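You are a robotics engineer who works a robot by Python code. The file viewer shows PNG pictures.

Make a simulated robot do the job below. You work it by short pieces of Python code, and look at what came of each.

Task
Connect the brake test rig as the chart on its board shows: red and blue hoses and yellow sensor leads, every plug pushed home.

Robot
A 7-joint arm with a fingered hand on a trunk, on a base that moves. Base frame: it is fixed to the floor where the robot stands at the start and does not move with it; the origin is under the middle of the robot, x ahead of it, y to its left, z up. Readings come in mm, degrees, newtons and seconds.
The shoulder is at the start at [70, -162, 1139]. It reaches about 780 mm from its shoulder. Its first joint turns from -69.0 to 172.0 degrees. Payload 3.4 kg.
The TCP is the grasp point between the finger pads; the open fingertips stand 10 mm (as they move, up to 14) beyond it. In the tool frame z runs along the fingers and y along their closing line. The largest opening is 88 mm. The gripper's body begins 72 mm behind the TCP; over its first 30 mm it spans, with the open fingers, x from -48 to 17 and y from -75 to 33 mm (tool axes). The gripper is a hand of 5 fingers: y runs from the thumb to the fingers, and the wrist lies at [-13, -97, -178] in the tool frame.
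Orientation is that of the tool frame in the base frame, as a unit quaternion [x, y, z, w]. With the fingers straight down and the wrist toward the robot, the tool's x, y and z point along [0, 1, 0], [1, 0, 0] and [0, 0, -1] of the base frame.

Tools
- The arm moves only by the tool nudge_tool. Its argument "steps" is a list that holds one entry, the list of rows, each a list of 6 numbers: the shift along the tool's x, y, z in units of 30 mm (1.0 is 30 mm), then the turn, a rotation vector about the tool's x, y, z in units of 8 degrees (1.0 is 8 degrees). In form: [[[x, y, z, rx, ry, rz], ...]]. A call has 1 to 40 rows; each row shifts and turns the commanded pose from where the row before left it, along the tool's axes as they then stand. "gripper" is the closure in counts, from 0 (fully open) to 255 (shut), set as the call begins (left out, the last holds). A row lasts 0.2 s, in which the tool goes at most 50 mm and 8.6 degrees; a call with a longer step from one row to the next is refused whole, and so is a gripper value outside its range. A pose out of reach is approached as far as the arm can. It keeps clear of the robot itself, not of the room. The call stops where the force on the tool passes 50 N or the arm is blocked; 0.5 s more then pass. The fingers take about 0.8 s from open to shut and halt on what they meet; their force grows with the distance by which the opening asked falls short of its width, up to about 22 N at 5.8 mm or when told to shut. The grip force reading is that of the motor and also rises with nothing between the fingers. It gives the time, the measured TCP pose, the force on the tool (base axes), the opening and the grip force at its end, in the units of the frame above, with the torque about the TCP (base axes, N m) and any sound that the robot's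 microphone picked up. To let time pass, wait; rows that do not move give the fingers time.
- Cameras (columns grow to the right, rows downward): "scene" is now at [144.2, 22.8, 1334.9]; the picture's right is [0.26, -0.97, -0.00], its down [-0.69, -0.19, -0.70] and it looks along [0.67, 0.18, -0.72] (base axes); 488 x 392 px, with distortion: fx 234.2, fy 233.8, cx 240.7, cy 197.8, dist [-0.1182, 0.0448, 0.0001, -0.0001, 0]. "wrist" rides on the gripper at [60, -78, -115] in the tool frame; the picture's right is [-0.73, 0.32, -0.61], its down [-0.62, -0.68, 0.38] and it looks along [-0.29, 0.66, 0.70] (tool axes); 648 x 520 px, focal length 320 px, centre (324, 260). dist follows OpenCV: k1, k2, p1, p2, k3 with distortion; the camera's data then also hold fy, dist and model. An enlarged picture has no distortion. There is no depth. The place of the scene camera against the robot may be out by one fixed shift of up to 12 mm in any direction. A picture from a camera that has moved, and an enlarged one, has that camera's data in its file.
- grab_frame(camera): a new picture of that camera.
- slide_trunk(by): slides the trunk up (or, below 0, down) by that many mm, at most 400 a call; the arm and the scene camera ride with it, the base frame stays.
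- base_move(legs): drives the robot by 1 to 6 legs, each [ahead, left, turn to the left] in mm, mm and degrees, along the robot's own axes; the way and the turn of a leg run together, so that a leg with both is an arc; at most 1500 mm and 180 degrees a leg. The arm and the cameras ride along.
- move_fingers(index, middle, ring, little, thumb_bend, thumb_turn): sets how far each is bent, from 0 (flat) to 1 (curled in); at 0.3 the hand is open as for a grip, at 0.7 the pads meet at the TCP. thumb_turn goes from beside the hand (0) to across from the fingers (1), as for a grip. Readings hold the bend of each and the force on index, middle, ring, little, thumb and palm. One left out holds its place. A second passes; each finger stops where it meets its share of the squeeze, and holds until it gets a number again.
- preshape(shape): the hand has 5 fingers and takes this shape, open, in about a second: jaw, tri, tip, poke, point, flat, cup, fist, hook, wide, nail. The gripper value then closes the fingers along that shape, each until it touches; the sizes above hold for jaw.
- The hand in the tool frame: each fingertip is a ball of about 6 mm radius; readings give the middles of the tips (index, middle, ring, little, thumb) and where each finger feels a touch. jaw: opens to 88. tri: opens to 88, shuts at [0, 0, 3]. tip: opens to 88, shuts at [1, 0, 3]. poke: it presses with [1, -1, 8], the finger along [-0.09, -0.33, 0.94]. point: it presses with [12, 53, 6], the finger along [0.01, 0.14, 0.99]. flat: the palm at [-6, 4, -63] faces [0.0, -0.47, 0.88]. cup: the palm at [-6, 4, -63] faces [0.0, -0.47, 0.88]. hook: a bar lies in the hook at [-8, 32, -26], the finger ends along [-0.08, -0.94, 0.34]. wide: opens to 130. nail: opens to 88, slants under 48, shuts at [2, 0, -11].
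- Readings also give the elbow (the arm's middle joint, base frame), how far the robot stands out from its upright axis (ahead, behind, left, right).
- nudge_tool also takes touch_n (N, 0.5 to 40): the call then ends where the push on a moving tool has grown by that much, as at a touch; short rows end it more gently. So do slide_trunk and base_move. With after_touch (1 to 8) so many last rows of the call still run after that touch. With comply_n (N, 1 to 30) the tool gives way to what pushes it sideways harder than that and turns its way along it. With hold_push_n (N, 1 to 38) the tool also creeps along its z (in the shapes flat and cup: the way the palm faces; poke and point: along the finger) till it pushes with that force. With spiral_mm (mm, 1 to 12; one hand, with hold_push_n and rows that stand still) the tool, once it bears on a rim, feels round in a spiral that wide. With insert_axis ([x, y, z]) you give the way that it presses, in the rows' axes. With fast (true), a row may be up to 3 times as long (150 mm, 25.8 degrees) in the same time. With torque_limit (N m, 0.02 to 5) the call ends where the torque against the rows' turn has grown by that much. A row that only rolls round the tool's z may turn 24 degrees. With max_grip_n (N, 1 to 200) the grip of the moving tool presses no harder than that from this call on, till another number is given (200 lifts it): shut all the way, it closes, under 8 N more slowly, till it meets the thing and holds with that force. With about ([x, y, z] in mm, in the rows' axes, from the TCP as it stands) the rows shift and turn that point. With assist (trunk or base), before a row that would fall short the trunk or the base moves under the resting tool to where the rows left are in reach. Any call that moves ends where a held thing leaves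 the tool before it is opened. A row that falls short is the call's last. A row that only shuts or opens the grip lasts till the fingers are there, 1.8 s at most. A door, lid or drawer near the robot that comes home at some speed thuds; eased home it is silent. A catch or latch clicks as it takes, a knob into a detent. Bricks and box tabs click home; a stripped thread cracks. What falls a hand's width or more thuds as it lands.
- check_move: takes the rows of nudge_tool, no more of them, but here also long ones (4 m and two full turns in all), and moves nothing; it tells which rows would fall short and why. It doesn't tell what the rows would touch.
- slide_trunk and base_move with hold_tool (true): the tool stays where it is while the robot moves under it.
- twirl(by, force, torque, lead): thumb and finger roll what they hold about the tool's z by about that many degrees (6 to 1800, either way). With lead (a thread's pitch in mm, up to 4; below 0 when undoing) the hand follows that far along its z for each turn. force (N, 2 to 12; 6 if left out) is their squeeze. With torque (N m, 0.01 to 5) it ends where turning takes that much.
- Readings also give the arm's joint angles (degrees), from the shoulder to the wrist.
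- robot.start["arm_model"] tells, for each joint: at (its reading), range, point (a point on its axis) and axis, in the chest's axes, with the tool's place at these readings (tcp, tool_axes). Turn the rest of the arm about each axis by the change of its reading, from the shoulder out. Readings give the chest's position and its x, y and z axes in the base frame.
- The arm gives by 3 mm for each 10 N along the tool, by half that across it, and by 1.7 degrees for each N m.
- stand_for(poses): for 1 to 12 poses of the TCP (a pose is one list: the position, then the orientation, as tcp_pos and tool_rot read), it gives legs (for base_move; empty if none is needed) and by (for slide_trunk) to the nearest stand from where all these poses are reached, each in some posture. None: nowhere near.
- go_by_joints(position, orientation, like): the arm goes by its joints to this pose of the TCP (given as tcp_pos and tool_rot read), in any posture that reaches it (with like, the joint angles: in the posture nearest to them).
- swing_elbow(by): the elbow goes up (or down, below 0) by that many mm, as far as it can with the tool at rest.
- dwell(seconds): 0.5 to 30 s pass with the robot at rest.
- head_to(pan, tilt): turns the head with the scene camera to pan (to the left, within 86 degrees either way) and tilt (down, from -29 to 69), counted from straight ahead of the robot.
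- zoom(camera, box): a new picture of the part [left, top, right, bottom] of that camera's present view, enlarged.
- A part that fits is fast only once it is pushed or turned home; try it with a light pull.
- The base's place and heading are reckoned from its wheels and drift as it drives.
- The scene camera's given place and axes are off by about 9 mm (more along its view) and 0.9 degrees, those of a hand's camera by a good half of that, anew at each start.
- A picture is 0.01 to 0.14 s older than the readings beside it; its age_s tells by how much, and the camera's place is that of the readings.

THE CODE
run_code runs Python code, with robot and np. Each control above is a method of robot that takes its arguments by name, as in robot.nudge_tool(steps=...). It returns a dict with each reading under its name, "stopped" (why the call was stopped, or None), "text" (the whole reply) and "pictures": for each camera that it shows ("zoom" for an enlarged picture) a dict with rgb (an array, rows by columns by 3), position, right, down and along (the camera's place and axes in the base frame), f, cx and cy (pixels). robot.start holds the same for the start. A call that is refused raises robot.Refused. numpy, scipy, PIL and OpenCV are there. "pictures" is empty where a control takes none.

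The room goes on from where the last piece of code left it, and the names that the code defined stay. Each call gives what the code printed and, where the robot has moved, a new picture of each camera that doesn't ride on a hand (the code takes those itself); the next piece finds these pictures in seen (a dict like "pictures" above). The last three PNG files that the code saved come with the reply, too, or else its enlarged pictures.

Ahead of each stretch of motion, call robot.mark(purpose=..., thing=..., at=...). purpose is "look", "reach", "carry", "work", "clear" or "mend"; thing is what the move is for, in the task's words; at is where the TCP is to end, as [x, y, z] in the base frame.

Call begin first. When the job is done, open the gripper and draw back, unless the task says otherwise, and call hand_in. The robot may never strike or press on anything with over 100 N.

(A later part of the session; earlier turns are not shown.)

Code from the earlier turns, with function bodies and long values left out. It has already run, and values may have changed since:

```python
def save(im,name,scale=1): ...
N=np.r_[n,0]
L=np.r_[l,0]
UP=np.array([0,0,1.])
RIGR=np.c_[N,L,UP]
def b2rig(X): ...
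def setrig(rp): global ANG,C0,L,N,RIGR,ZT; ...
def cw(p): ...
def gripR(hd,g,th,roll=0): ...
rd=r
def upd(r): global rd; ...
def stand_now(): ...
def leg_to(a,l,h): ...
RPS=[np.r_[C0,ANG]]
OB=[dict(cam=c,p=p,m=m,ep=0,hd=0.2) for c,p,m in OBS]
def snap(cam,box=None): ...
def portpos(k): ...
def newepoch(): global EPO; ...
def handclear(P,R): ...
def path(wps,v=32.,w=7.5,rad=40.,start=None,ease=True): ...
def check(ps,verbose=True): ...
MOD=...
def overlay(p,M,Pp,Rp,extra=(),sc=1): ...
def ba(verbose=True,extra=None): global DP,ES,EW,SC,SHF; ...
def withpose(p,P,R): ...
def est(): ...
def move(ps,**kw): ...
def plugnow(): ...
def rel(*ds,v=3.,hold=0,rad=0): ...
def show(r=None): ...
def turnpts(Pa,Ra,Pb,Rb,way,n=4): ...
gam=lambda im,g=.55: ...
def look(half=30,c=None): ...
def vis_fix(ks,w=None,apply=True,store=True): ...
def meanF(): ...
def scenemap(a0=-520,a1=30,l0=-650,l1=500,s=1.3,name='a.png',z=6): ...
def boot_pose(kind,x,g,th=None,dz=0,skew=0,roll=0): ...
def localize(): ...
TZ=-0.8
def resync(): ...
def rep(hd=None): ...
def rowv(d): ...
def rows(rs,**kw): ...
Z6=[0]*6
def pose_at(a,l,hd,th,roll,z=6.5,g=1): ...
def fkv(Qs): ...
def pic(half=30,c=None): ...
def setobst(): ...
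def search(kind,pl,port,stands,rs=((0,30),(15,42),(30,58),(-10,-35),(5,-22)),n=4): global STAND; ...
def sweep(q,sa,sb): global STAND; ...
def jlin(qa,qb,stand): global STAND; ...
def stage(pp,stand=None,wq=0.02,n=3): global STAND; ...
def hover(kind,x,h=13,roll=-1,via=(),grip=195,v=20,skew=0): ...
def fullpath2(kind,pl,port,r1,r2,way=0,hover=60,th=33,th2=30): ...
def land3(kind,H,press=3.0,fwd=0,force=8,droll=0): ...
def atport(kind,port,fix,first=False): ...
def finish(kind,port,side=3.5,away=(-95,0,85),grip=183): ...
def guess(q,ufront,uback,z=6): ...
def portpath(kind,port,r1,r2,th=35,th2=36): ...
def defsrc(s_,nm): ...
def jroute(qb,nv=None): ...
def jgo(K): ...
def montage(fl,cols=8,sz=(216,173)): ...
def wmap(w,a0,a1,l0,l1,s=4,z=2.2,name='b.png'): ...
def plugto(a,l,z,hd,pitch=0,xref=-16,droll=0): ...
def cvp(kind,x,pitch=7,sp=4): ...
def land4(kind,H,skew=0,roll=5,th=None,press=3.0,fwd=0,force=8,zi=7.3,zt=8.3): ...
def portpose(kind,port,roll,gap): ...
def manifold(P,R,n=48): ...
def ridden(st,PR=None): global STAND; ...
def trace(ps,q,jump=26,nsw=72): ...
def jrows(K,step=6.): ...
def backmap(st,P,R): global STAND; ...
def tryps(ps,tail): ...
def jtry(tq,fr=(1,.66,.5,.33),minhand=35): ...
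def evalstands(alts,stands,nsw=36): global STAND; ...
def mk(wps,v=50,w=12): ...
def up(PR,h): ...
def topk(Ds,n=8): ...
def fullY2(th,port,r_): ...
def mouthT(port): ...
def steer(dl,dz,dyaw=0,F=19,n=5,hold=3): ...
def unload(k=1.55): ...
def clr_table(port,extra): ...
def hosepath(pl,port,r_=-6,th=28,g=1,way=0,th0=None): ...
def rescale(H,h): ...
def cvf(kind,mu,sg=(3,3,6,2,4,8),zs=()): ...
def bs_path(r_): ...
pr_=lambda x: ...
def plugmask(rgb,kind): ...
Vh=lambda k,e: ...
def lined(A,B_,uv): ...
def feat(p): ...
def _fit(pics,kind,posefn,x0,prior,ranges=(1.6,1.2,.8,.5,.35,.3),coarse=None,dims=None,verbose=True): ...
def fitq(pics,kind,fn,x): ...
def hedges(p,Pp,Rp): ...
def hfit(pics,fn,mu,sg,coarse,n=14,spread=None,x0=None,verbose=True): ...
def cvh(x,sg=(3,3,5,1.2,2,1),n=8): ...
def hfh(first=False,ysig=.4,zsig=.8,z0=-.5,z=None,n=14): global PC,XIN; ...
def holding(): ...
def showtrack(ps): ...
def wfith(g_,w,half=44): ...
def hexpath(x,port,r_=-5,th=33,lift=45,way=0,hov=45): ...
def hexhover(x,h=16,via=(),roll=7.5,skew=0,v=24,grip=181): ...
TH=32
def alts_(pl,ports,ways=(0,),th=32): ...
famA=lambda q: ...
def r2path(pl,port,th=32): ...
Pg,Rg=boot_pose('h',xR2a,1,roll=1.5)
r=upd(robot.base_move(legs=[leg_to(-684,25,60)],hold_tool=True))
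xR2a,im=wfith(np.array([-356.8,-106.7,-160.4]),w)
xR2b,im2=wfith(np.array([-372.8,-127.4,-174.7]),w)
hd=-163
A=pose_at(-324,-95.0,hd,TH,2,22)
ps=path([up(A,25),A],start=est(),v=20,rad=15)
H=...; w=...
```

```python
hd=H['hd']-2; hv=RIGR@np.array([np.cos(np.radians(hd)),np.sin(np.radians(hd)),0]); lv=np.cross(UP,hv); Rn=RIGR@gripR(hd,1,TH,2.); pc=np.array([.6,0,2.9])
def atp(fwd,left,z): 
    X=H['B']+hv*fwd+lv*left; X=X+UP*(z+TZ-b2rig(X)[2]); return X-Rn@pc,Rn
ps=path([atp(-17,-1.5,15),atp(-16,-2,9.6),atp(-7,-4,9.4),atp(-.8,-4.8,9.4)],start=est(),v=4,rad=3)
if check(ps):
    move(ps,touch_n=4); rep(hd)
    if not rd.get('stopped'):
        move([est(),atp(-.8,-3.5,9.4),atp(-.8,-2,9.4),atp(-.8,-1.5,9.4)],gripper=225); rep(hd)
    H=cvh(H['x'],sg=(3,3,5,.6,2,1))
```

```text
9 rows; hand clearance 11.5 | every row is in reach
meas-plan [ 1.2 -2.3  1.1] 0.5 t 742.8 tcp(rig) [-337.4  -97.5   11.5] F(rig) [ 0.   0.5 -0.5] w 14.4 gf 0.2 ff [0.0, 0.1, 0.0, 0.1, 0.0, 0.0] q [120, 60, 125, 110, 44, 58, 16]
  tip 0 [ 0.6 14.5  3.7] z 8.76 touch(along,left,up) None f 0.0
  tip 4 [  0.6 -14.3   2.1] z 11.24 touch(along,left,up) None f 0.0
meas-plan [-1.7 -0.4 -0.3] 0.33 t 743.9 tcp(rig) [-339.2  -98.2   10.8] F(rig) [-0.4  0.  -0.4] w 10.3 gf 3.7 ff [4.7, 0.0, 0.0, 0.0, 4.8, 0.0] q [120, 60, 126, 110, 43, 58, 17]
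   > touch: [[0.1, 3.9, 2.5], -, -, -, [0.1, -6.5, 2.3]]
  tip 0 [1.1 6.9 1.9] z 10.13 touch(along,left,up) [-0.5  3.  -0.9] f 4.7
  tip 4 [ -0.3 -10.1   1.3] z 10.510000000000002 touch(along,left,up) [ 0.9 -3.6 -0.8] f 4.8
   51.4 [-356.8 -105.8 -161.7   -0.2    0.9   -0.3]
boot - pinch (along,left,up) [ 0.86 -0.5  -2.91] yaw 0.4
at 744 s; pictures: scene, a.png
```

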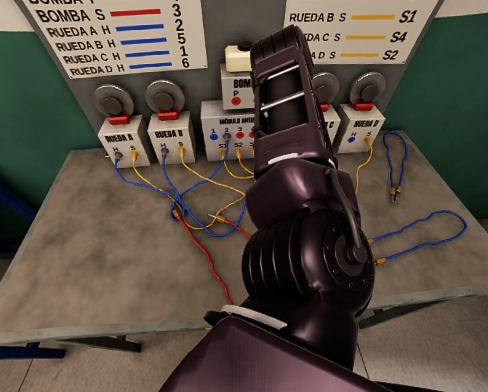

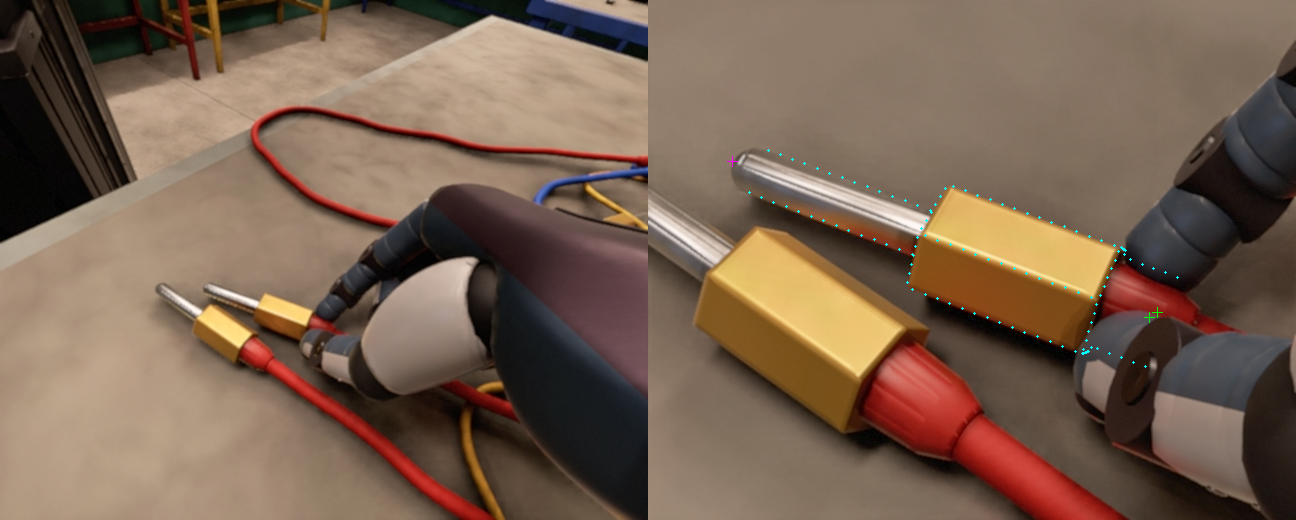

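```python
P,R=est(); ps=[(P,R),(P-lv*.6,R),(P-lv*1.2-UP*1.5,R),(P-lv*1.2-UP*3.5,R)]+[(P-lv*1.2-UP*5.4,R)]*3
move(ps,gripper=216,max_grip_n=10); rep(hd)
rows([Z6]*4,gripper=255,max_grip_n=10); rep(hd)
robot.mark(purpose='carry',thing='red hose plug to socket 3',at=(portpos('3')-N*72).tolist())
F=meanF()[2]; rows([rowv((0,0,F/2.6)),rowv((0,0,4)),rowv((0,0,7)),rowv((0,0,10)),rowv((0,0,8))],max_grip_n=14); rep(hd)
im=hfh(first=True); w=snap('wrist'); save(np.hstack([gam(w['rgb'],.8),im]),'a.png')
```

```text
meas-plan [-0.1  1.3  2.8] 0.26 t 745.7 tcp(rig) [-339.   -96.3    8.3] F(rig) [-0.5 -0.1  9.1] w 13.8 gf 2.1 ff [6.4, 0.1, 0.0, 0.0, 7.8, 0.1] q [119, 61, 127, 109, 43, 58, 17]
   mean F(rig) [ 0.2 -0.2  8.5]
   > touch: [[-0.9, 5.5, 4.7], -, -, -, [-1.5, -8.4, 5.4]]
  tip 0 [0.7 8.4 2.4] z 6.6899999999999995 touch(along,left,up) [-0.1  3.  -2.7] f 6.4
  tip 4 [ 1.1 -9.7  1.4] z 8.42 touch(along,left,up) [-0.1 -1.1 -4.8] f 7.8
t 746.8 tcp(rig) [-338.4  -96.3    8. ] F(rig) [1.6 0.7 7.7] w 12.5 gf 10.2 ff [8.1, 0.0, 0.1, 0.0, 11.2, 0.0] q [119, 61, 127, 109, 43, 58, 17]
   mean F(rig) [ 1.1 -0.2  7.8]
   > touch: [[1.1, 4.9, 2.9], -, -, -, [-0.1, -8.8, 4.0]]
  tip 0 [2.3 7.9 2.6] z 7.17 touch(along,left,up) [-0.9  3.  -0.8] f 8.1
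  tip 4 [  2.5 -10.3   2. ] z 8.47 touch(along,left,up) [-1.1 -1.4 -3.1] f 11.2
t 748.3 tcp(rig) [-338.1  -96.4   35.6] F(rig) [0.  0.5 0.1] w 9.0 gf 6.6 ff [4.1, 0.1, 0.0, 0.0, 4.1, 0.0] q [122, 56, 120, 113, 44, 61, 15]
   > touch: [[-0.1, 4.5, 3.7], -, -, -, [0.3, -4.9, 2.9]]
  tip 0 [0.9 8.2 3. ] z 34.75 touch(along,left,up) [-0.5  3.7 -1. ] f 4.1
  tip 4 [ 0.6 -9.7  1.9] z 36.19 touch(along,left,up) [ 0.3 -4.8 -1.2] f 4.1
   69.1 [ 1.  -0.1 -1.3  3.1 -1.4  0.7]
   63.6 [ 1.   0.1 -1.   1.5  1.3  0.4]
plug axis [-0.933 -0.358  0.031] centre [-357.8 -104.3   33.1] in tool [15.9 -1.1 13.8]
  PC [ 0.3  -0.19  3.04]
at 748 s; pictures: scene, a.png
```

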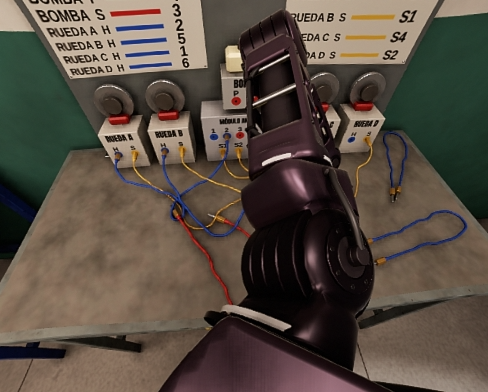

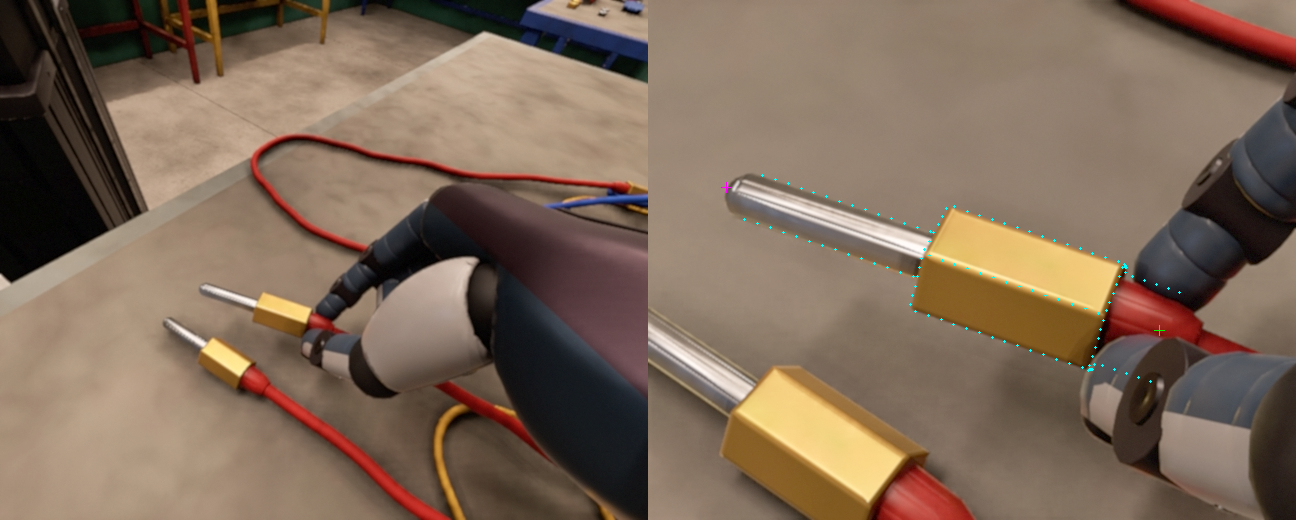

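```python
wp=[plugto(-345,-125,65,-142),plugto(-305,-165,90,-100),plugto(-240,-165,105,-62)]
Pt,Rt=aimtip('3',13,yaw=0,pitch=3,roll=-5); wp2=[plugto(-160,-105,120,-30,droll=-2),plugto(-110,-20,122,-8,droll=-4),(Pt,Rt)]
ps=path(wp,start=est(),v=18,w=6,rad=30); full=path(wp+wp2+[(Pt+N*45,Rt)],start=est(),v=25,w=9,ease=False)
check(full); showtrack(full)
if check(ps): move(ps); rep(-62); im=hfh(z0=-1.3); w=snap('wrist'); save(np.hstack([gam(w['rgb'],.8),im]),'a.png')
```

```text
23 rows; hand clearance 10.1 | every row is in reach
margin 19 [[140, 57, 113, 114, 27, 54, 22], [91, 20, 111, 121, 53, 58, -49], [104, 2, 117, 124, 49, 19, -80], [99, 3, 119, 98, 26, 24, -68]]
19 rows; hand clearance 37.0 | every row is in reach
meas-plan [-1.3 -1.2  1. ] 0.29 t 753.1 tcp(rig) [-243.4 -161.4  108.9] F(rig) [-0.6 -0.2  0.7] w 8.9 gf 5.7 ff [4.0, 0.1, 0.0, 0.0, 3.9, 0.1] q [118, 25, 120, 126, 7, 24, -24]
   > touch: [[0.5, 4.8, 4.7], -, -, -, [-0.1, -4.8, 2.7]]
  tip 0 [0.9 8.2 3. ] z 107.42 touch(along,left,up) [ 0.7  3.4 -1.5] f 4.0
  tip 4 [ 0.6 -9.7  1.9] z 108.86 touch(along,left,up) [-0.5 -4.8 -1.2] f 3.9
   85.6 [  1.7  -0.   -1.6  -2.8 -14.7   3.2]
   61.4 [  1.5   0.1  -1.4  -3.7 -13.1   3. ]
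   58.3 [  1.5   0.1  -1.4  -4.7 -11.3   3.2]
plug axis [ 0.357 -0.907  0.223] centre [-235.4 -181.5  108.8] in tool [18.1  0.8 10.8]
  PC [ 0.34 -0.1   3.22]
at 753 s; pictures: scene, a.png
```

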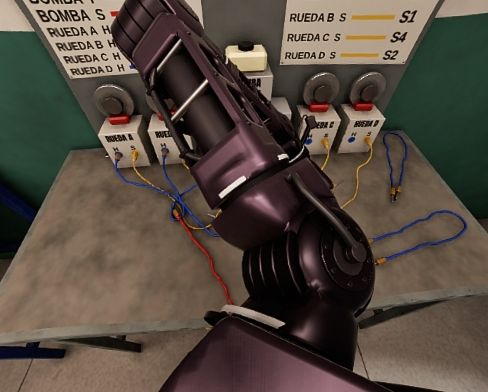

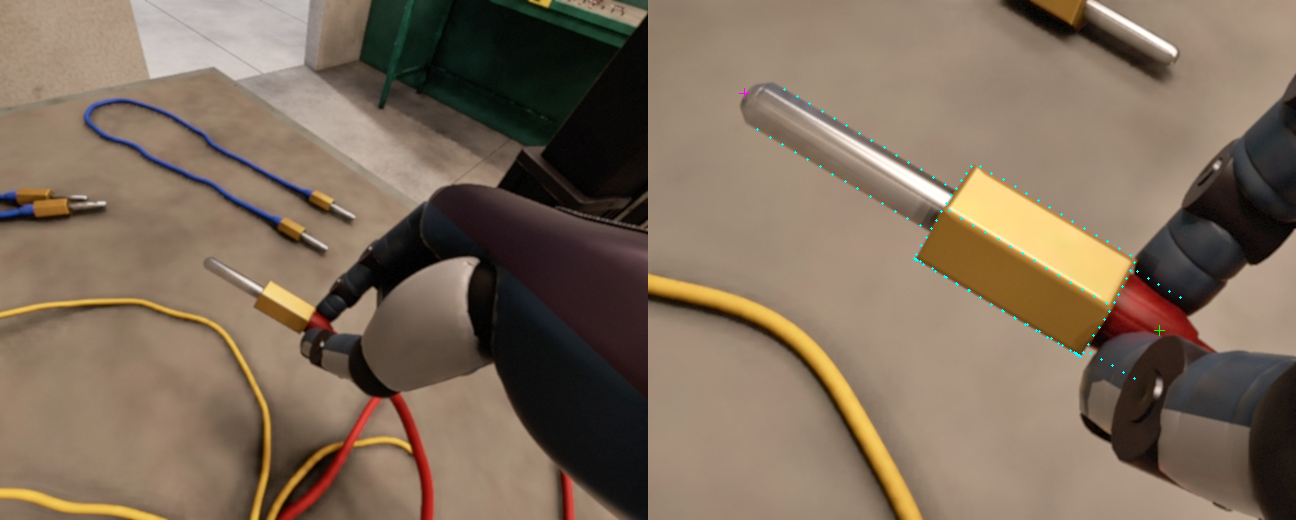

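```python
Pt,Rt=aimtip('3',14,yaw=-2,pitch=-7,roll=-5); wp2=[plugto(-165,-105,112,-36,pitch=-12,droll=-2),plugto(-112,-25,108,-12,pitch=-9,droll=-4),(Pt,Rt)]
ps=path(wp2,start=est(),v=16,w=5,rad=30); check(ps+[(Pt+N*26,Rt)])
if check(ps): move(ps); rep(); tipchk('3',['3','4','1','6'],z0=-1.6)
```

```text
20 rows; hand clearance 5.9 | every row is in reach
19 rows; hand clearance 23.8 | every row is in reach
meas-plan [-1.  -0.2 -0.4] 0.18 t 757.8 tcp(rig) [-76.8  21.2  95.4] F(rig) [-0.9 -0.  -0.4] w 8.5 gf 6.4 ff [5.1, 0.1, 0.1, 0.0, 5.1, 0.0] q [109, 4, 130, 110, -11, 14, -40]
   > touch: [[1.4, 3.8, 3.6], -, -, -, [0.5, -5.0, 2.5]]
  tip 0 [0.9 8.2 3. ] z 94.3 touch(along,left,up) [ 0.6  4.4 -0.7] f 5.1
  tip 4 [-0.5 -9.   2.6] z 92.56 touch(along,left,up) [ 0.9 -3.9  0.9] f 5.1
  hole 3 off(l,z) [-0.95  0.09] r 3.68 45
  hole 4 off(l,z) [-1.03 -0.03] r 3.67 47
  hole 6 off(l,z) [-0.79 -0.11] r 3.6 34
  fix [-0.07  1.05  0.13]
   75.9 [  1.8   0.1  -1.9   2.7 -14.1   3.3]
   72.2 [  1.8   0.   -1.7   2.7 -13.9  -4.3]
   69.4 [  1.8   0.1  -1.9   2.1 -12.6   3.7]
plug axis [0.992 0.075 0.103] centre [-56.   23.6  92.4] in tool [18.2 -1.2 11.2]
  PC [ 0.53 -0.23  3.09]
tip-port [-14.89   6.67  -1.43] yaw 4.3 nose-up 5.9
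at 758 s; pictures: scene, a.png
```

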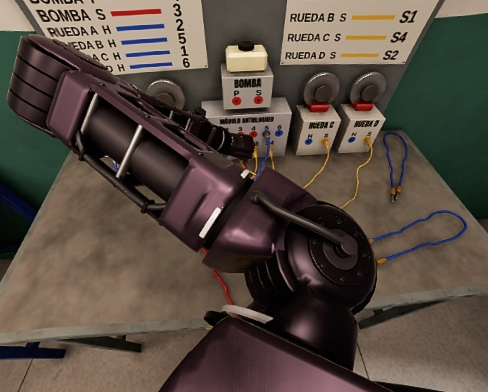

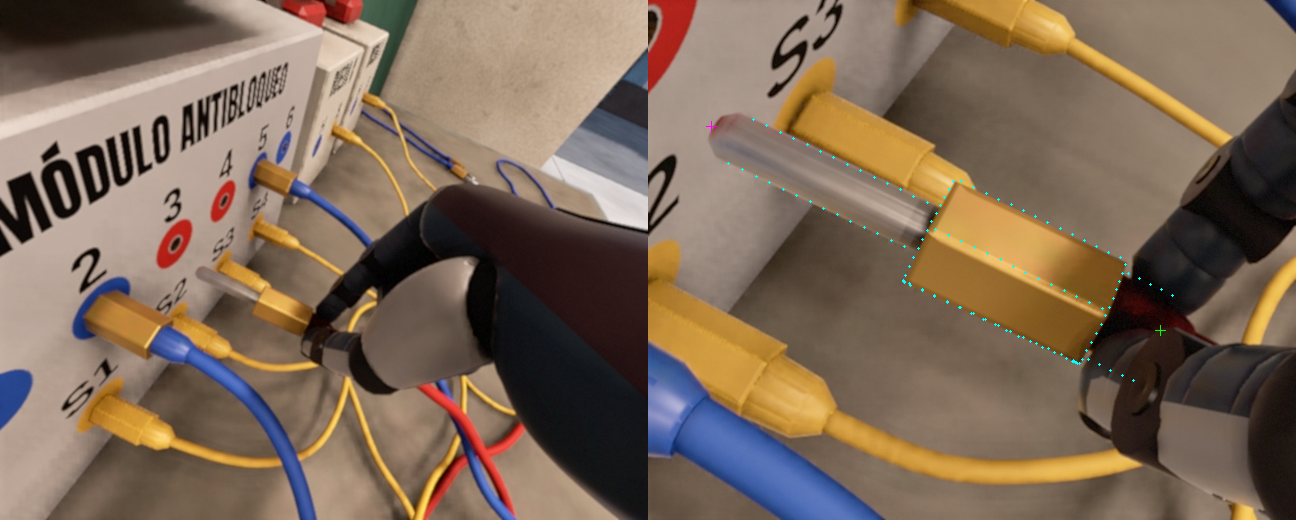

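```python
robot.mark(purpose='work',thing='push the red hose plug into socket 3',at=(portpos('3')-N*32).tolist())
ax=plugnow()[1][:,0]@RIGR; Pt,Rt=aimtip('3',3,yaw=1.5,pitch=-np.degrees(np.arcsin(ax[2])))
print(handclear(Pt+N*14+UP*4,Rt))
move(path([(Pt,Rt)],start=est(),v=4,w=3)); e=tipchk('3',['3','4','6'],z0=-1.8)
w,z=look(20,portpos('3')-N*6); save(gam(overlay(z,MOD['h'],*plugnow(),extra=[portpos('3')]),.7),'b.png')
```

```text
9.934177710118739
meas-plan [ 0.1 -0.6  0. ] 0.25 t 759.2 tcp(rig) [-64.9  18.4  97.5] F(rig) [0.3 0.1 0.5] w 8.6 gf 6.4 ff [4.9, 0.0, 0.1, 0.0, 5.1, 0.0] q [109, 6, 130, 106, -10, 19, -40]
   > touch: [[0.8, 4.1, 4.0], -, -, -, [1.3, -4.6, 3.4]]
  hole 3 off(l,z) [-1.74 -0.49] r 3.69 43
  hole 4 off(l,z) [-1.94 -0.61] r 3.65 43
  hole 6 off(l,z) [-1.75 -0.61] r 3.61 33
  fix [0.1  1.53 0.34]
   80.9 [  1.9  -0.2  -2.1   3.5 -16.7  -4.5]
   75.2 [  1.6  -0.   -1.9   2.1 -14.6  -4.4]
   70.8 [  1.6   0.1  -2.    2.2 -14.6   3.2]
plug axis [0.988 0.042 0.148] centre [-43.9  20.1  94.8] in tool [18.7 -1.  10.8]
  PC [ 0.84 -0.14  3.26]
tip-port [-2.88  1.79  2.88] yaw 2.4 nose-up 8.5
at 759 s; pictures: scene, a.png, b.png
```

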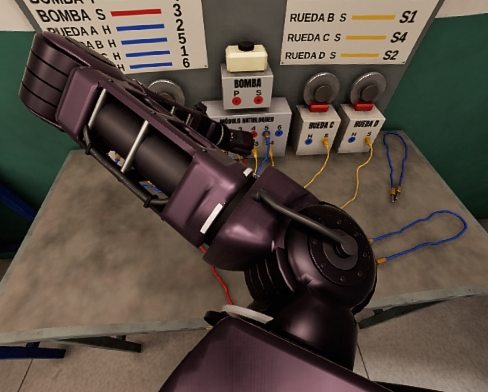

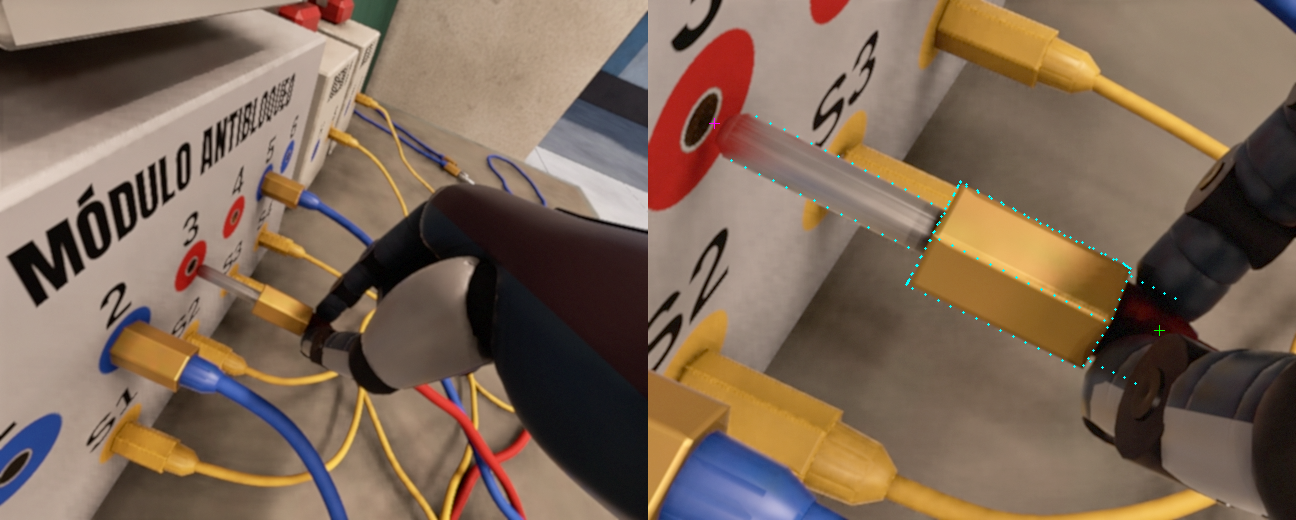

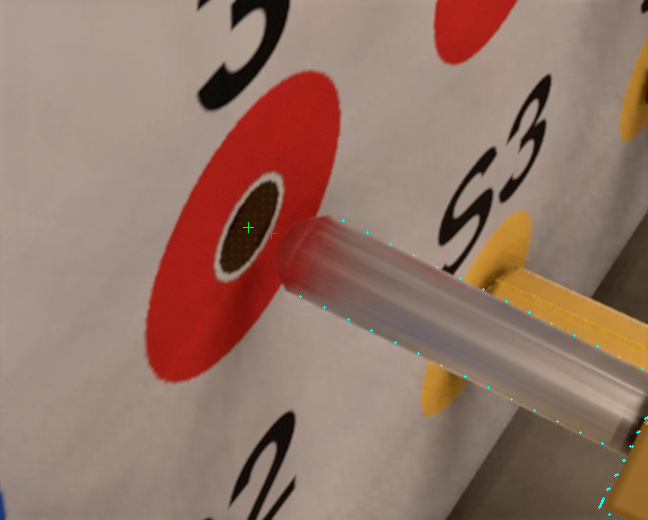

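```python
move(rel((0.7,-1.0,-1.7),(6,-1.,-1.2),(9,0,1.5),(13.5,.8,4.2),v=1.6),touch_n=3); rep(); xs=np.array([9,0,-3,-5,0,0.]); print(mouthT('3')); sockchk('3',['4','6'])
```

```text
meas-plan [-0.9 -2.8  0.6] 0.1 t 761.8 tcp(rig) [-53.1  18.  101.5] F(rig) [-1.5  0.6 -0.1] w 7.3 gf 5.8 ff [4.5, 0.1, 0.0, 0.1, 4.7, 0.0] q [110, 7, 130, 103, -11, 21, -41]
   > touch: [[-0.1, 4.6, 3.9], -, -, -, [0.1, -4.9, 3.2]]
  tip 0 [1.  9.5 2.9] z 101.05 touch(along,left,up) [-0.4  4.8 -1.8] f 4.5
  tip 4 [-0.1 -8.3  1.2] z 100.53 touch(along,left,up) [ 0.9 -3.6 -1.4] f 4.7
(array([-19.,   5., -34.]), array([-17.,  15.,   0.]), array([-1.488,  0.622, -0.1  ]))
  hole 4 off(l,z) [-0.14  0.42] r 3.6 28
  hole 6 off(l,z) [1.   0.46] r 3.57 19
  fix [-0.29  0.84  0.47]
   70.4 [ 9.8  3.1 -4.3 -9.9 -0.2  0.2]
   70.4 [ 9.8  3.1 -4.3 -9.9 -0.2  0.2]
   70.4 [ 9.7  3.  -4.1 -9.9 -0.2  0.2]
boot [-49.5  17.1  94.6] boot-pinch [ 1.8 -2.1 -5.9]
pinch [-51.4  18.6 100.5] off axis [-1.4  2.4] theta 24.2 yaw -1.8
at 762 s; pictures: scene, a.png
```

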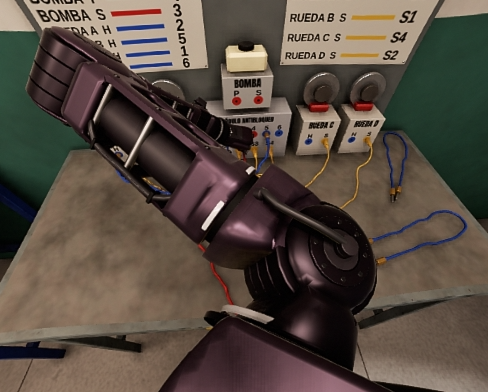

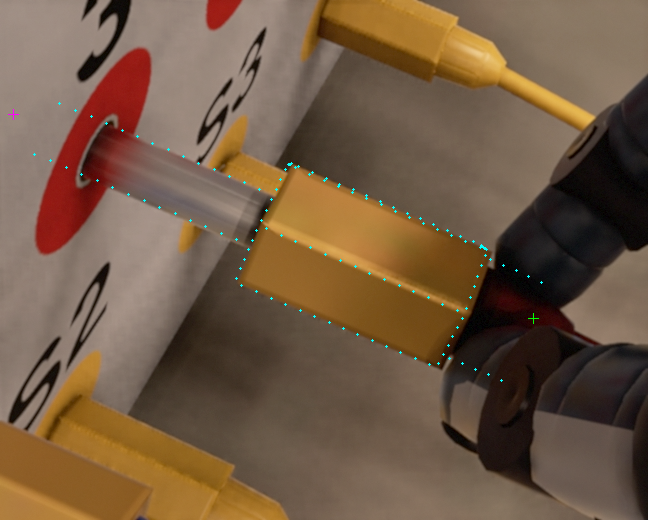

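```python
move(rel((3.5,1.6,1.2),v=1.5),touch_n=3.5); rep(); sockchk('3',['4','6'])
if min(rd['finger forces'][0],rd['finger forces'][4])>2 and regrip('3',dth=10,dyaw=-3,below=-.2,grip=200):
    w=withpose(snap('wrist'),*est()); vis_fix(['4','6'],w,store=False); xs,im=sockfit('3',xs,n=8); save(np.hstack([gam(w['rgb'],.8),im]),'a.png'); rep()
```

```text
STOPPED: stopped in row 3: the force on the tool changed by as much as was asked; the commanded pose now lies on the row's line, as far along as the tool got
meas-plan [-2.3 -3.2  1. ] 0.21 t 763.1 tcp(rig) [-51.2  18.3 104.3] F(rig) [ 0.1 -0.   3.8] w 6.8 gf 4.7 ff [0.0, 0.1, 0.0, 0.0, 0.0, 0.0] q [110, 7, 130, 103, -11, 21, -41]
  tip 0 [1.4 4.1 2. ] z 104.2 touch(along,left,up) None f 0.0
  tip 4 [ 0.3 -5.   0.6] z 104.19 touch(along,left,up) None f 0.0
  hole 4 off(l,z) [-1.47  0.69] r 3.63 28
  hole 6 off(l,z) [-1.53  0.33] r 3.66 20
  fix [ 0.    1.45 -0.5 ]
   71.4 [ 10.6   4.2  -9.6 -16.5  -0.1   0.1]
   71.2 [ 10.7   3.5  -8.5 -16.   -0.1   0.1]
   71.2 [ 10.7   3.5  -8.5 -16.   -0.1   0. ]
boot [-48.1  16.5  90. ] boot-pinch [  2.   -3.7 -12.9]
pinch [-50.1  19.5 102.9] off axis [-0.5  4.9] theta 24.3 yaw -1.9
at 763 s; pictures: scene, a.png
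```

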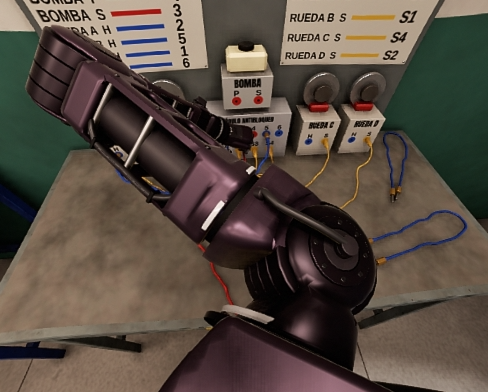

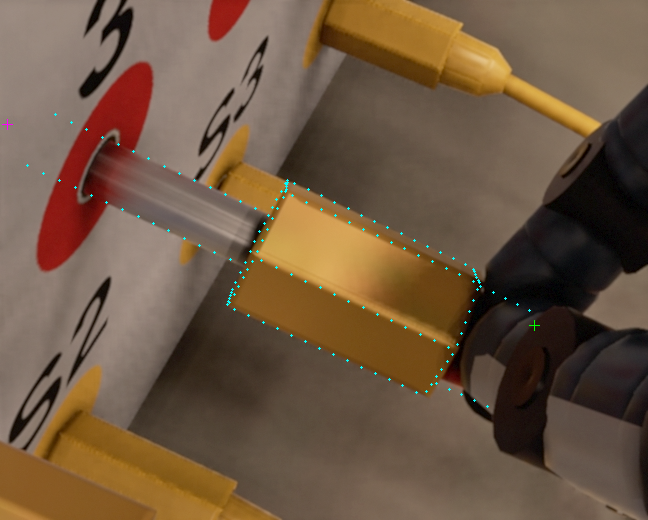

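```python
robot.mark(purpose='mend',thing='new grip on the red hose plug in socket 3',at=(portpos('3')-N*51).tolist())
xs=np.array([10.5,1,-3.5,-16,0,0.])
if regrip('3',dth=10,dyaw=-3,below=-1.6,grip=198):
    resync(); w=withpose(snap('wrist'),*est()); vis_fix(['4','6'],w,store=False); xs,im=sockfit('3',xs,n=8); save(np.hstack([gam(w['rgb'],.8),im]),'a.png'); rep()
```

```text
6 rows; hand clearance 8.6 | every row is in reach
meas-plan [ 1.9 -0.2 -2.7] 0.66 t 765.1 tcp(rig) [-49.   19.1  97.2] F(rig) [-0.2  0.4  0.2] w 19.1 gf 0.0 ff [0.1, 0.0, 0.1, 0.1, 0.0, 0.0] q [103, 2, 128, 105, -6, 16, -32]
  hole 4 off(l,z) [-0.49  0.83] r 3.62 41
  hole 6 off(l,z) [0.54 0.8 ] r 3.57 31
  fix [-0.38  1.17  0.03]
   67.8 [ 10.1   0.8  -2.3 -15.   -0.2  -0. ]
   67.8 [ 10.1   0.8  -2.3 -15.   -0.2  -0. ]
   67.8 [ 10.1   0.8  -2.3 -15.   -0.2  -0. ]
boot [-49.3  19.1  96.1] boot-pinch [-1.2 -0.4  2.8]
  tip 0 [-0.2 16.   3.6] z 95.17999999999999 touch(along,left,up) None f 0.1
  tip 4 [ -0.3 -16.9   3.1] z 92.99 touch(along,left,up) None f 0.0
at 765 s; pictures: scene, a.png
```

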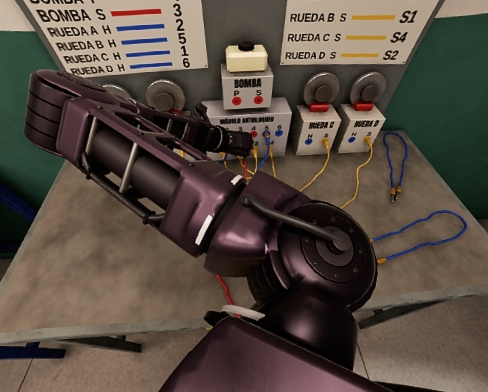

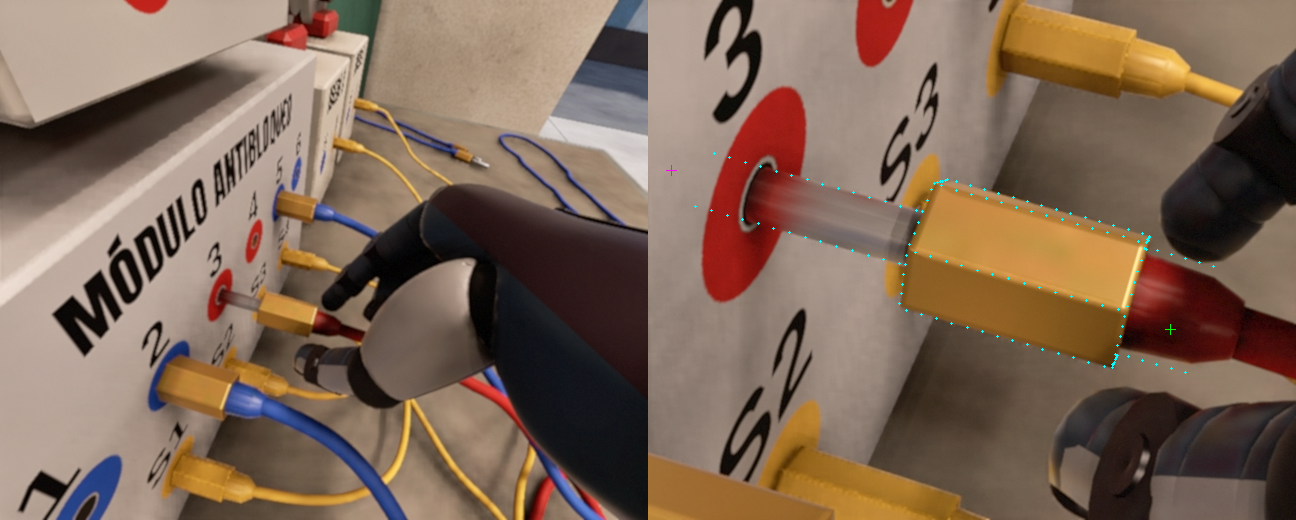

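```python
robot.mark(purpose='work',thing='push the red hose plug home in socket 3',at=(portpos('3')-N*32).tolist())
move(rel((-1.9,0,2.4),v=3,hold=1)); rows([Z6]*3,gripper=255,max_grip_n=14); rep()
move(rel((1.2,.7,1.3),(9,1.6,1.4),v=2.5),touch_n=7); rep(); print(mouthT('3')); xs[1:3]=0; sockchk('3',['4','6'])
```

```text
meas-plan [-1.  -2.7 -0. ] 0.1 t 766.1 tcp(rig) [-51.5  16.1  99. ] F(rig) [-0.3  0.1 -0.9] w 19.1 gf 0.0 ff [0.0, 0.0, 0.1, 0.0, 0.0, 0.1] q [104, 2, 127, 106, -6, 15, -32]
t 767.7 tcp(rig) [-51.4  16.   98.9] F(rig) [ 0.5 -0.2 -0.1] w 2.8 gf 13.4 ff [13.8, 0.0, 0.0, 0.0, 13.5, 0.0] q [104, 2, 127, 106, -6, 15, -32]
   mean F(rig) [-0.1 -0.   0.2]
   > touch: [[0.7, 2.5, 3.3], -, -, -, [0.3, -6.9, 2.4]]
  tip 0 [1.2 5.8 3.6] z 97.45 touch(along,left,up) [-0.3  3.3 -0.3] f 13.8
  tip 4 [ -0.9 -10.2   1.8] z 96.53 touch(along,left,up) [ 1.  -3.4  0.4] f 13.5
meas-plan [-2.  -0.5  0.9] 0.23 t 768.8 tcp(rig) [-44.8  17.7 101.3] F(rig) [-3.5 -0.9  0.4] w 2.5 gf 14.7 ff [14.4, 0.0, 0.0, 0.0, 13.2, 0.0] q [104, 3, 127, 103, -6, 17, -32]
   > touch: [[1.7, 4.2, 4.5], -, -, -, [-0.5, -6.1, 2.8]]
  tip 0 [1.2 5.8 3.6] z 99.57 touch(along,left,up) [ 1.1  1.5 -0.6] f 14.4
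  tip 4 [ -0.9 -10.2   1.8] z 98.64999999999999 touch(along,left,up) [ 0.5 -4.2 -0.3] f 13.2
(array([ 18.,  -6., -17.]), array([ 17., -15., -50.]), array([-3.469, -0.902,  0.4  ]))
  hole 4 off(l,z) [-2.94  0.51] r 3.66 38
  hole 6 off(l,z) [-2.81  0.56] r 3.59 26
  fix [ 0.22  2.1  -1.08]
   69.3 [ 17.   -0.1  -1.5 -20.4  -0.2  -0.2]
   69.3 [ 17.   -0.1  -1.4 -20.3  -0.2  -0.2]
   69.2 [ 17.   -0.1  -1.4 -20.3  -0.2  -0.2]
boot [-42.4  19.8  96.8] boot-pinch [ 0.7 -1.9 -0.4]
pinch [-43.2  21.2  97.3] off axis [ 1.2 -0.8] theta 33.5 yaw -5.6
at 769 s; pictures: scene, a.png
```

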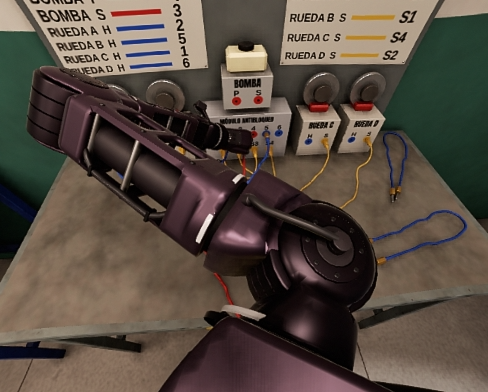

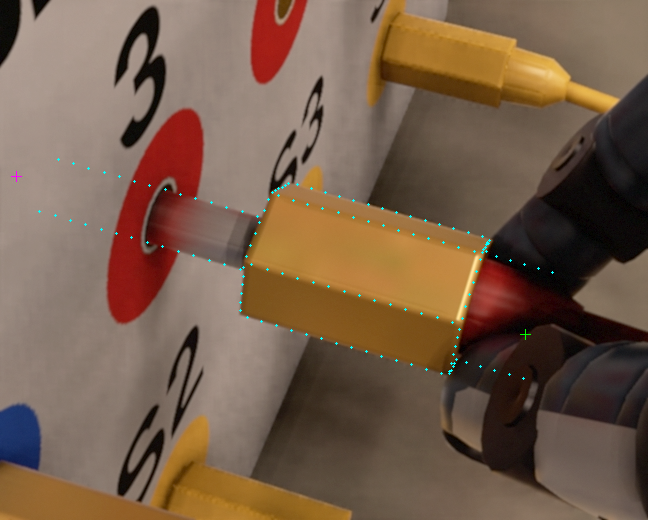

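```python
h=home('3',it=3,dl0=1.5); save(pic(30,portpos('3')-N*14),'a.png')
```

```text
steer 1.6 -0.0
t 770.6 tcp(rig) [-39.   18.9 101.3] F(rig) [-11.7  -1.3  -1.1] w 2.5 gf 13.9 ff [16.9, 0.0, 0.0, 0.0, 13.6, 0.0] q [104, 4, 127, 101, -6, 18, -33]
   mean F(rig) [-10.3  -1.4  -0.5]
   > touch: [[1.4, 3.4, 4.3], -, -, -, [-1.2, -5.9, 2.5]]
  tip 0 [0.  7.7 3.8] z 99.6 touch(along,left,up) [1.9 4.1 0. ] f 16.9
  tip 4 [-3.4 -8.5  2.6] z 97.41 touch(along,left,up) [ 1.5 -2.7  1.5] f 13.6
steer 0.6 -0.6
t 772.6 tcp(rig) [-31.2  18.  100.9] F(rig) [-9.6 -1.6  0. ] w 2.5 gf 14.1 ff [16.7, 0.1, 0.1, 0.1, 13.5, 0.0] q [103, 5, 127, 100, -6, 19, -33]
   mean F(rig) [-9.6 -1.9 -0. ]
   > touch: [[1.7, 3.7, 3.9], -, -, -, [-1.9, -5.4, 1.6]]
  tip 0 [0.  7.7 3.8] z 99.5 touch(along,left,up) [1.9 3.9 0.5] f 16.7
  tip 4 [-3.4 -8.5  2.6] z 97.33 touch(along,left,up) [ 0.4 -3.   1.9] f 13.5
steer 0.6 -0.2
t 774.5 tcp(rig) [-28.6  19.4 101.7] F(rig) [-13.9  -1.8  -0.8] w 2.4 gf 13.6 ff [19.0, 0.0, 0.0, 0.1, 13.6, 0.1] q [103, 6, 127, 98, -6, 20, -33]
   mean F(rig) [-12.6  -2.7  -0.2]
   > touch: [[0.6, 5.3, 4.3], -, -, -, [-2.7, -4.5, 2.1]]
   > heard: snap
  tip 0 [0.  7.7 3.8] z 99.61999999999999 touch(along,left,up) [ 1.   2.3 -0.3] f 19.0
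  tip 4 [-3.4 -8.5  2.6] z 97.39999999999999 touch(along,left,up) [-0.1 -3.9  1.1] f 13.6
True (array([-51.,   1., -42.]), array([ -59.,   48., -110.]), array([-12.576,  -2.663,  -0.22 ]))
at 774 s; pictures: scene, a.png
```

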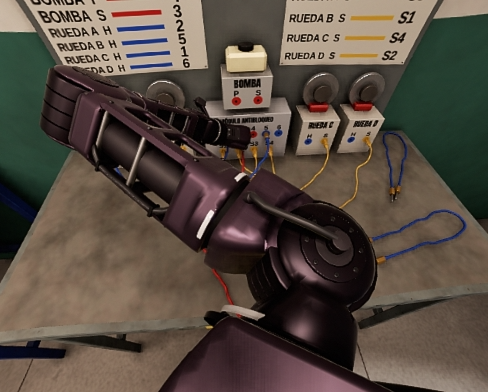

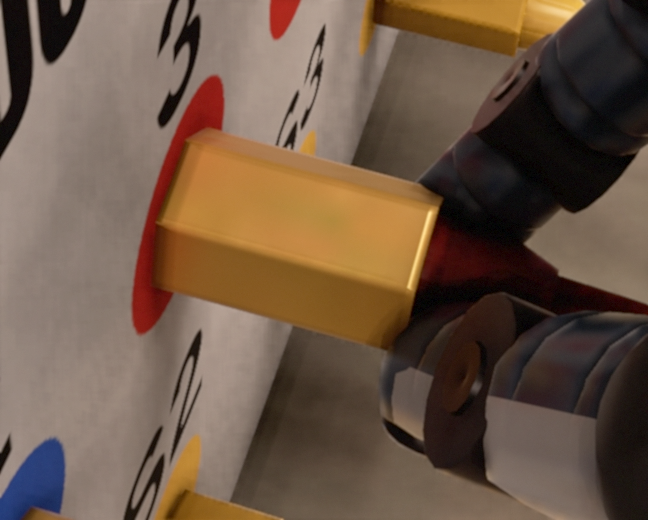

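```python
ok=finish('h','3',side=3,away=(-125,-35,90),grip=196); print(ok)
w=withpose(snap('wrist'),*est()); wmap(w,-480,0,-400,150,s=2)
```

```text
t 775.7 tcp(rig) [-31.5  20.2  99.6] F(rig) [ 3.6 -2.7  0.8] w 2.4 gf 14.2 ff [15.1, 0.0, 0.1, 0.0, 12.3, 0.1] q [103, 4, 127, 101, -6, 19, -32]
   mean F(rig) [ 3.  -2.5  0.9]
   > touch: [[2.1, 4.0, 3.3], -, -, -, [0.4, -4.1, 2.4]]
PULL 3.0
10 rows; hand clearance 7.4 | every row is in reach
meas-plan [-2.2 -0.8  1.4] 0.2 t 778.1 tcp(rig) [-159.2  -15.8  191.4] F(rig) [0.6 0.  1. ] w 22.4 gf 0.1 ff [0.0, 0.0, 0.0, 0.0, 0.0, 0.0] q [122, -10, 123, 137, -33, 5, -13]
True
at 778 s; pictures: scene, a.png, b.png
```

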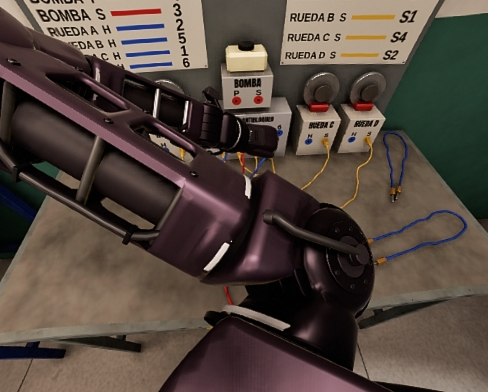

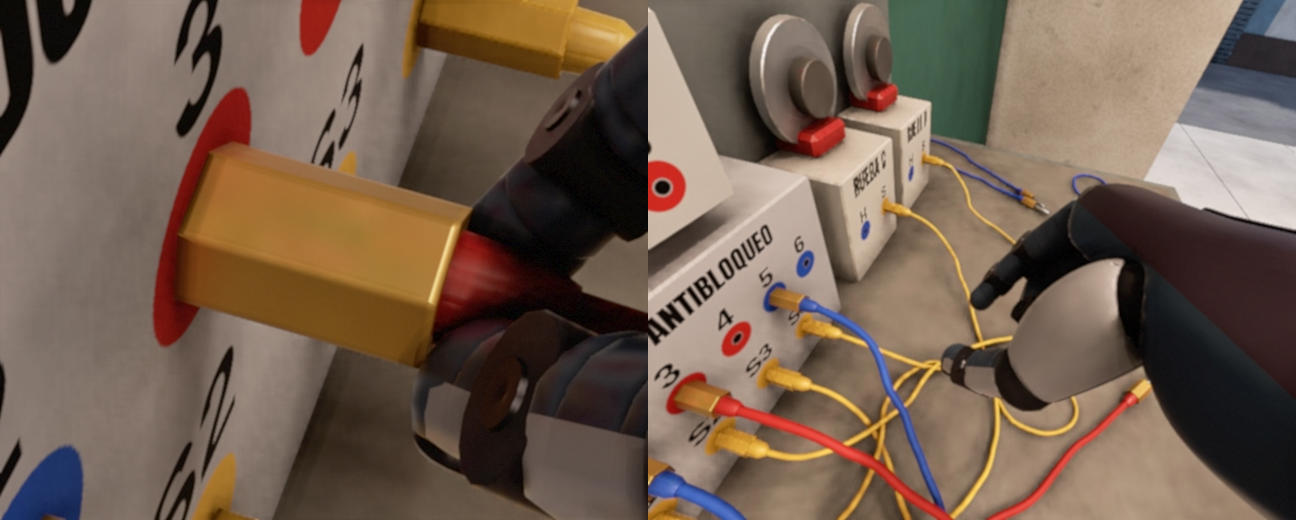

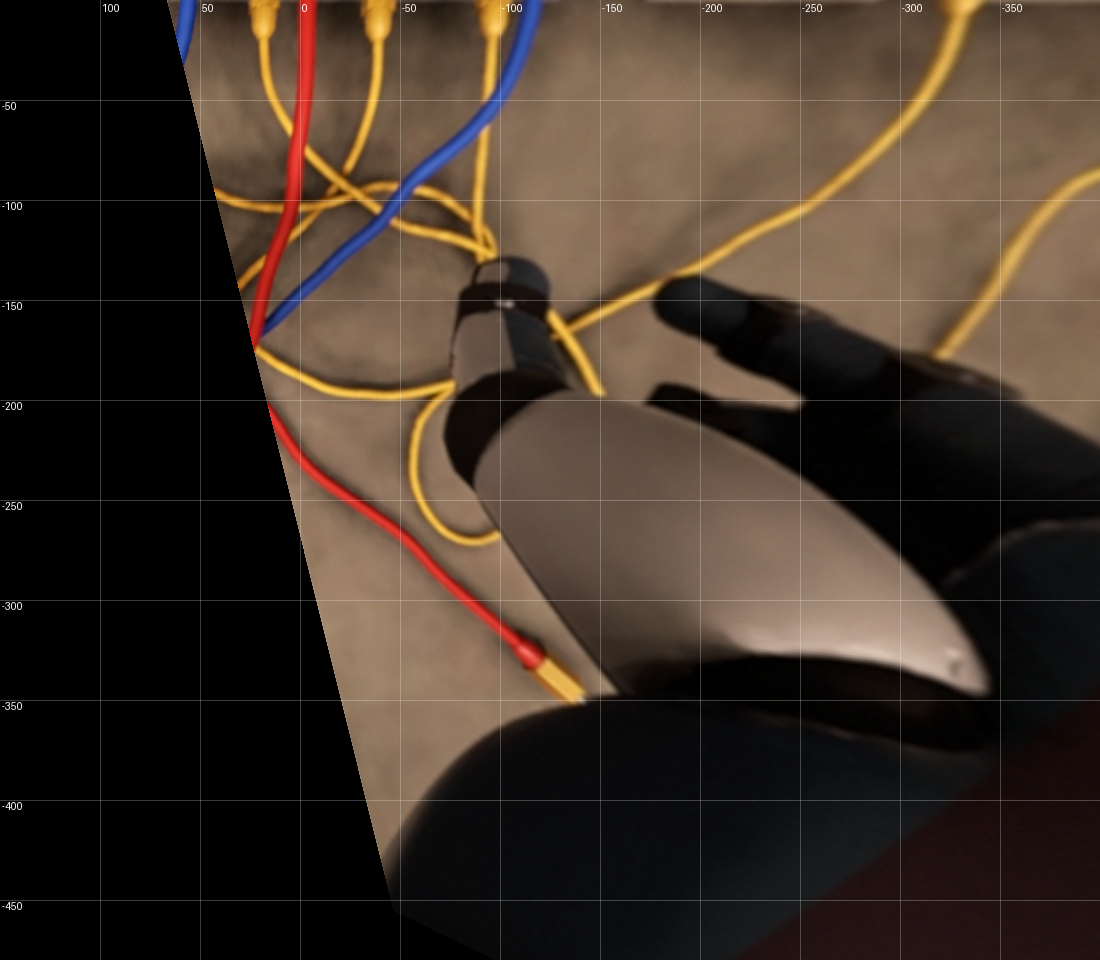

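```python
g_=guess(cw(w),(505,380),(487,396),7); print(g_)
xR2b=np.array([-339,-127,-131,TZ,0,0.]); Pg,Rg=boot_pose('h',xR2b,1,roll=1.5)
ps=path(turnpts(*est(),Pg+UP*100+N*20+L*10,Rg,-1,2)+[(Pg+UP*34+N*8-L*6,Rg)],start=est(),v=28,rad=30); showtrack(ps+[(Pg,Rg)])
if check(ps+[(Pg,Rg)]):
    robot.mark(purpose='reach',thing='second plug of the red hose from socket 3',at=Pg.tolist())
    move(ps,gripper=188); w=withpose(snap('wrist'),*est()); save(gam(w['rgb'],.8),'a.png'); scenemap(a0=-520,a1=30,l0=-50,l1=480,s=2,name='b.png')
```

```text
(np.float64(-340.5135244181522), np.float64(-127.66336371837525), np.float64(-132.82828170382308))
margin 8 [[123, -9, 125, 136, -36, 9, -8], [116, 2, 123, 121, 12, 46, -20], [130, 33, 124, 115, 10, 59, 15], [140, 65, 128, 109, -6, 46, 42]]
22 rows; hand clearance 9.4 | every row is in reach
meas-plan [ 0.1  0.4 -1.1] 0.26 t 782.7 tcp(rig) [-317.5 -117.4   41.3] F(rig) [0.  0.5 0. ] w 23.2 gf 0.0 ff [0.0, 0.0, 0.0, 0.1, 0.0, 0.0] q [129, 53, 126, 111, 14, 51, 22]
at 783 s; pictures: scene, a.png, b.png
```

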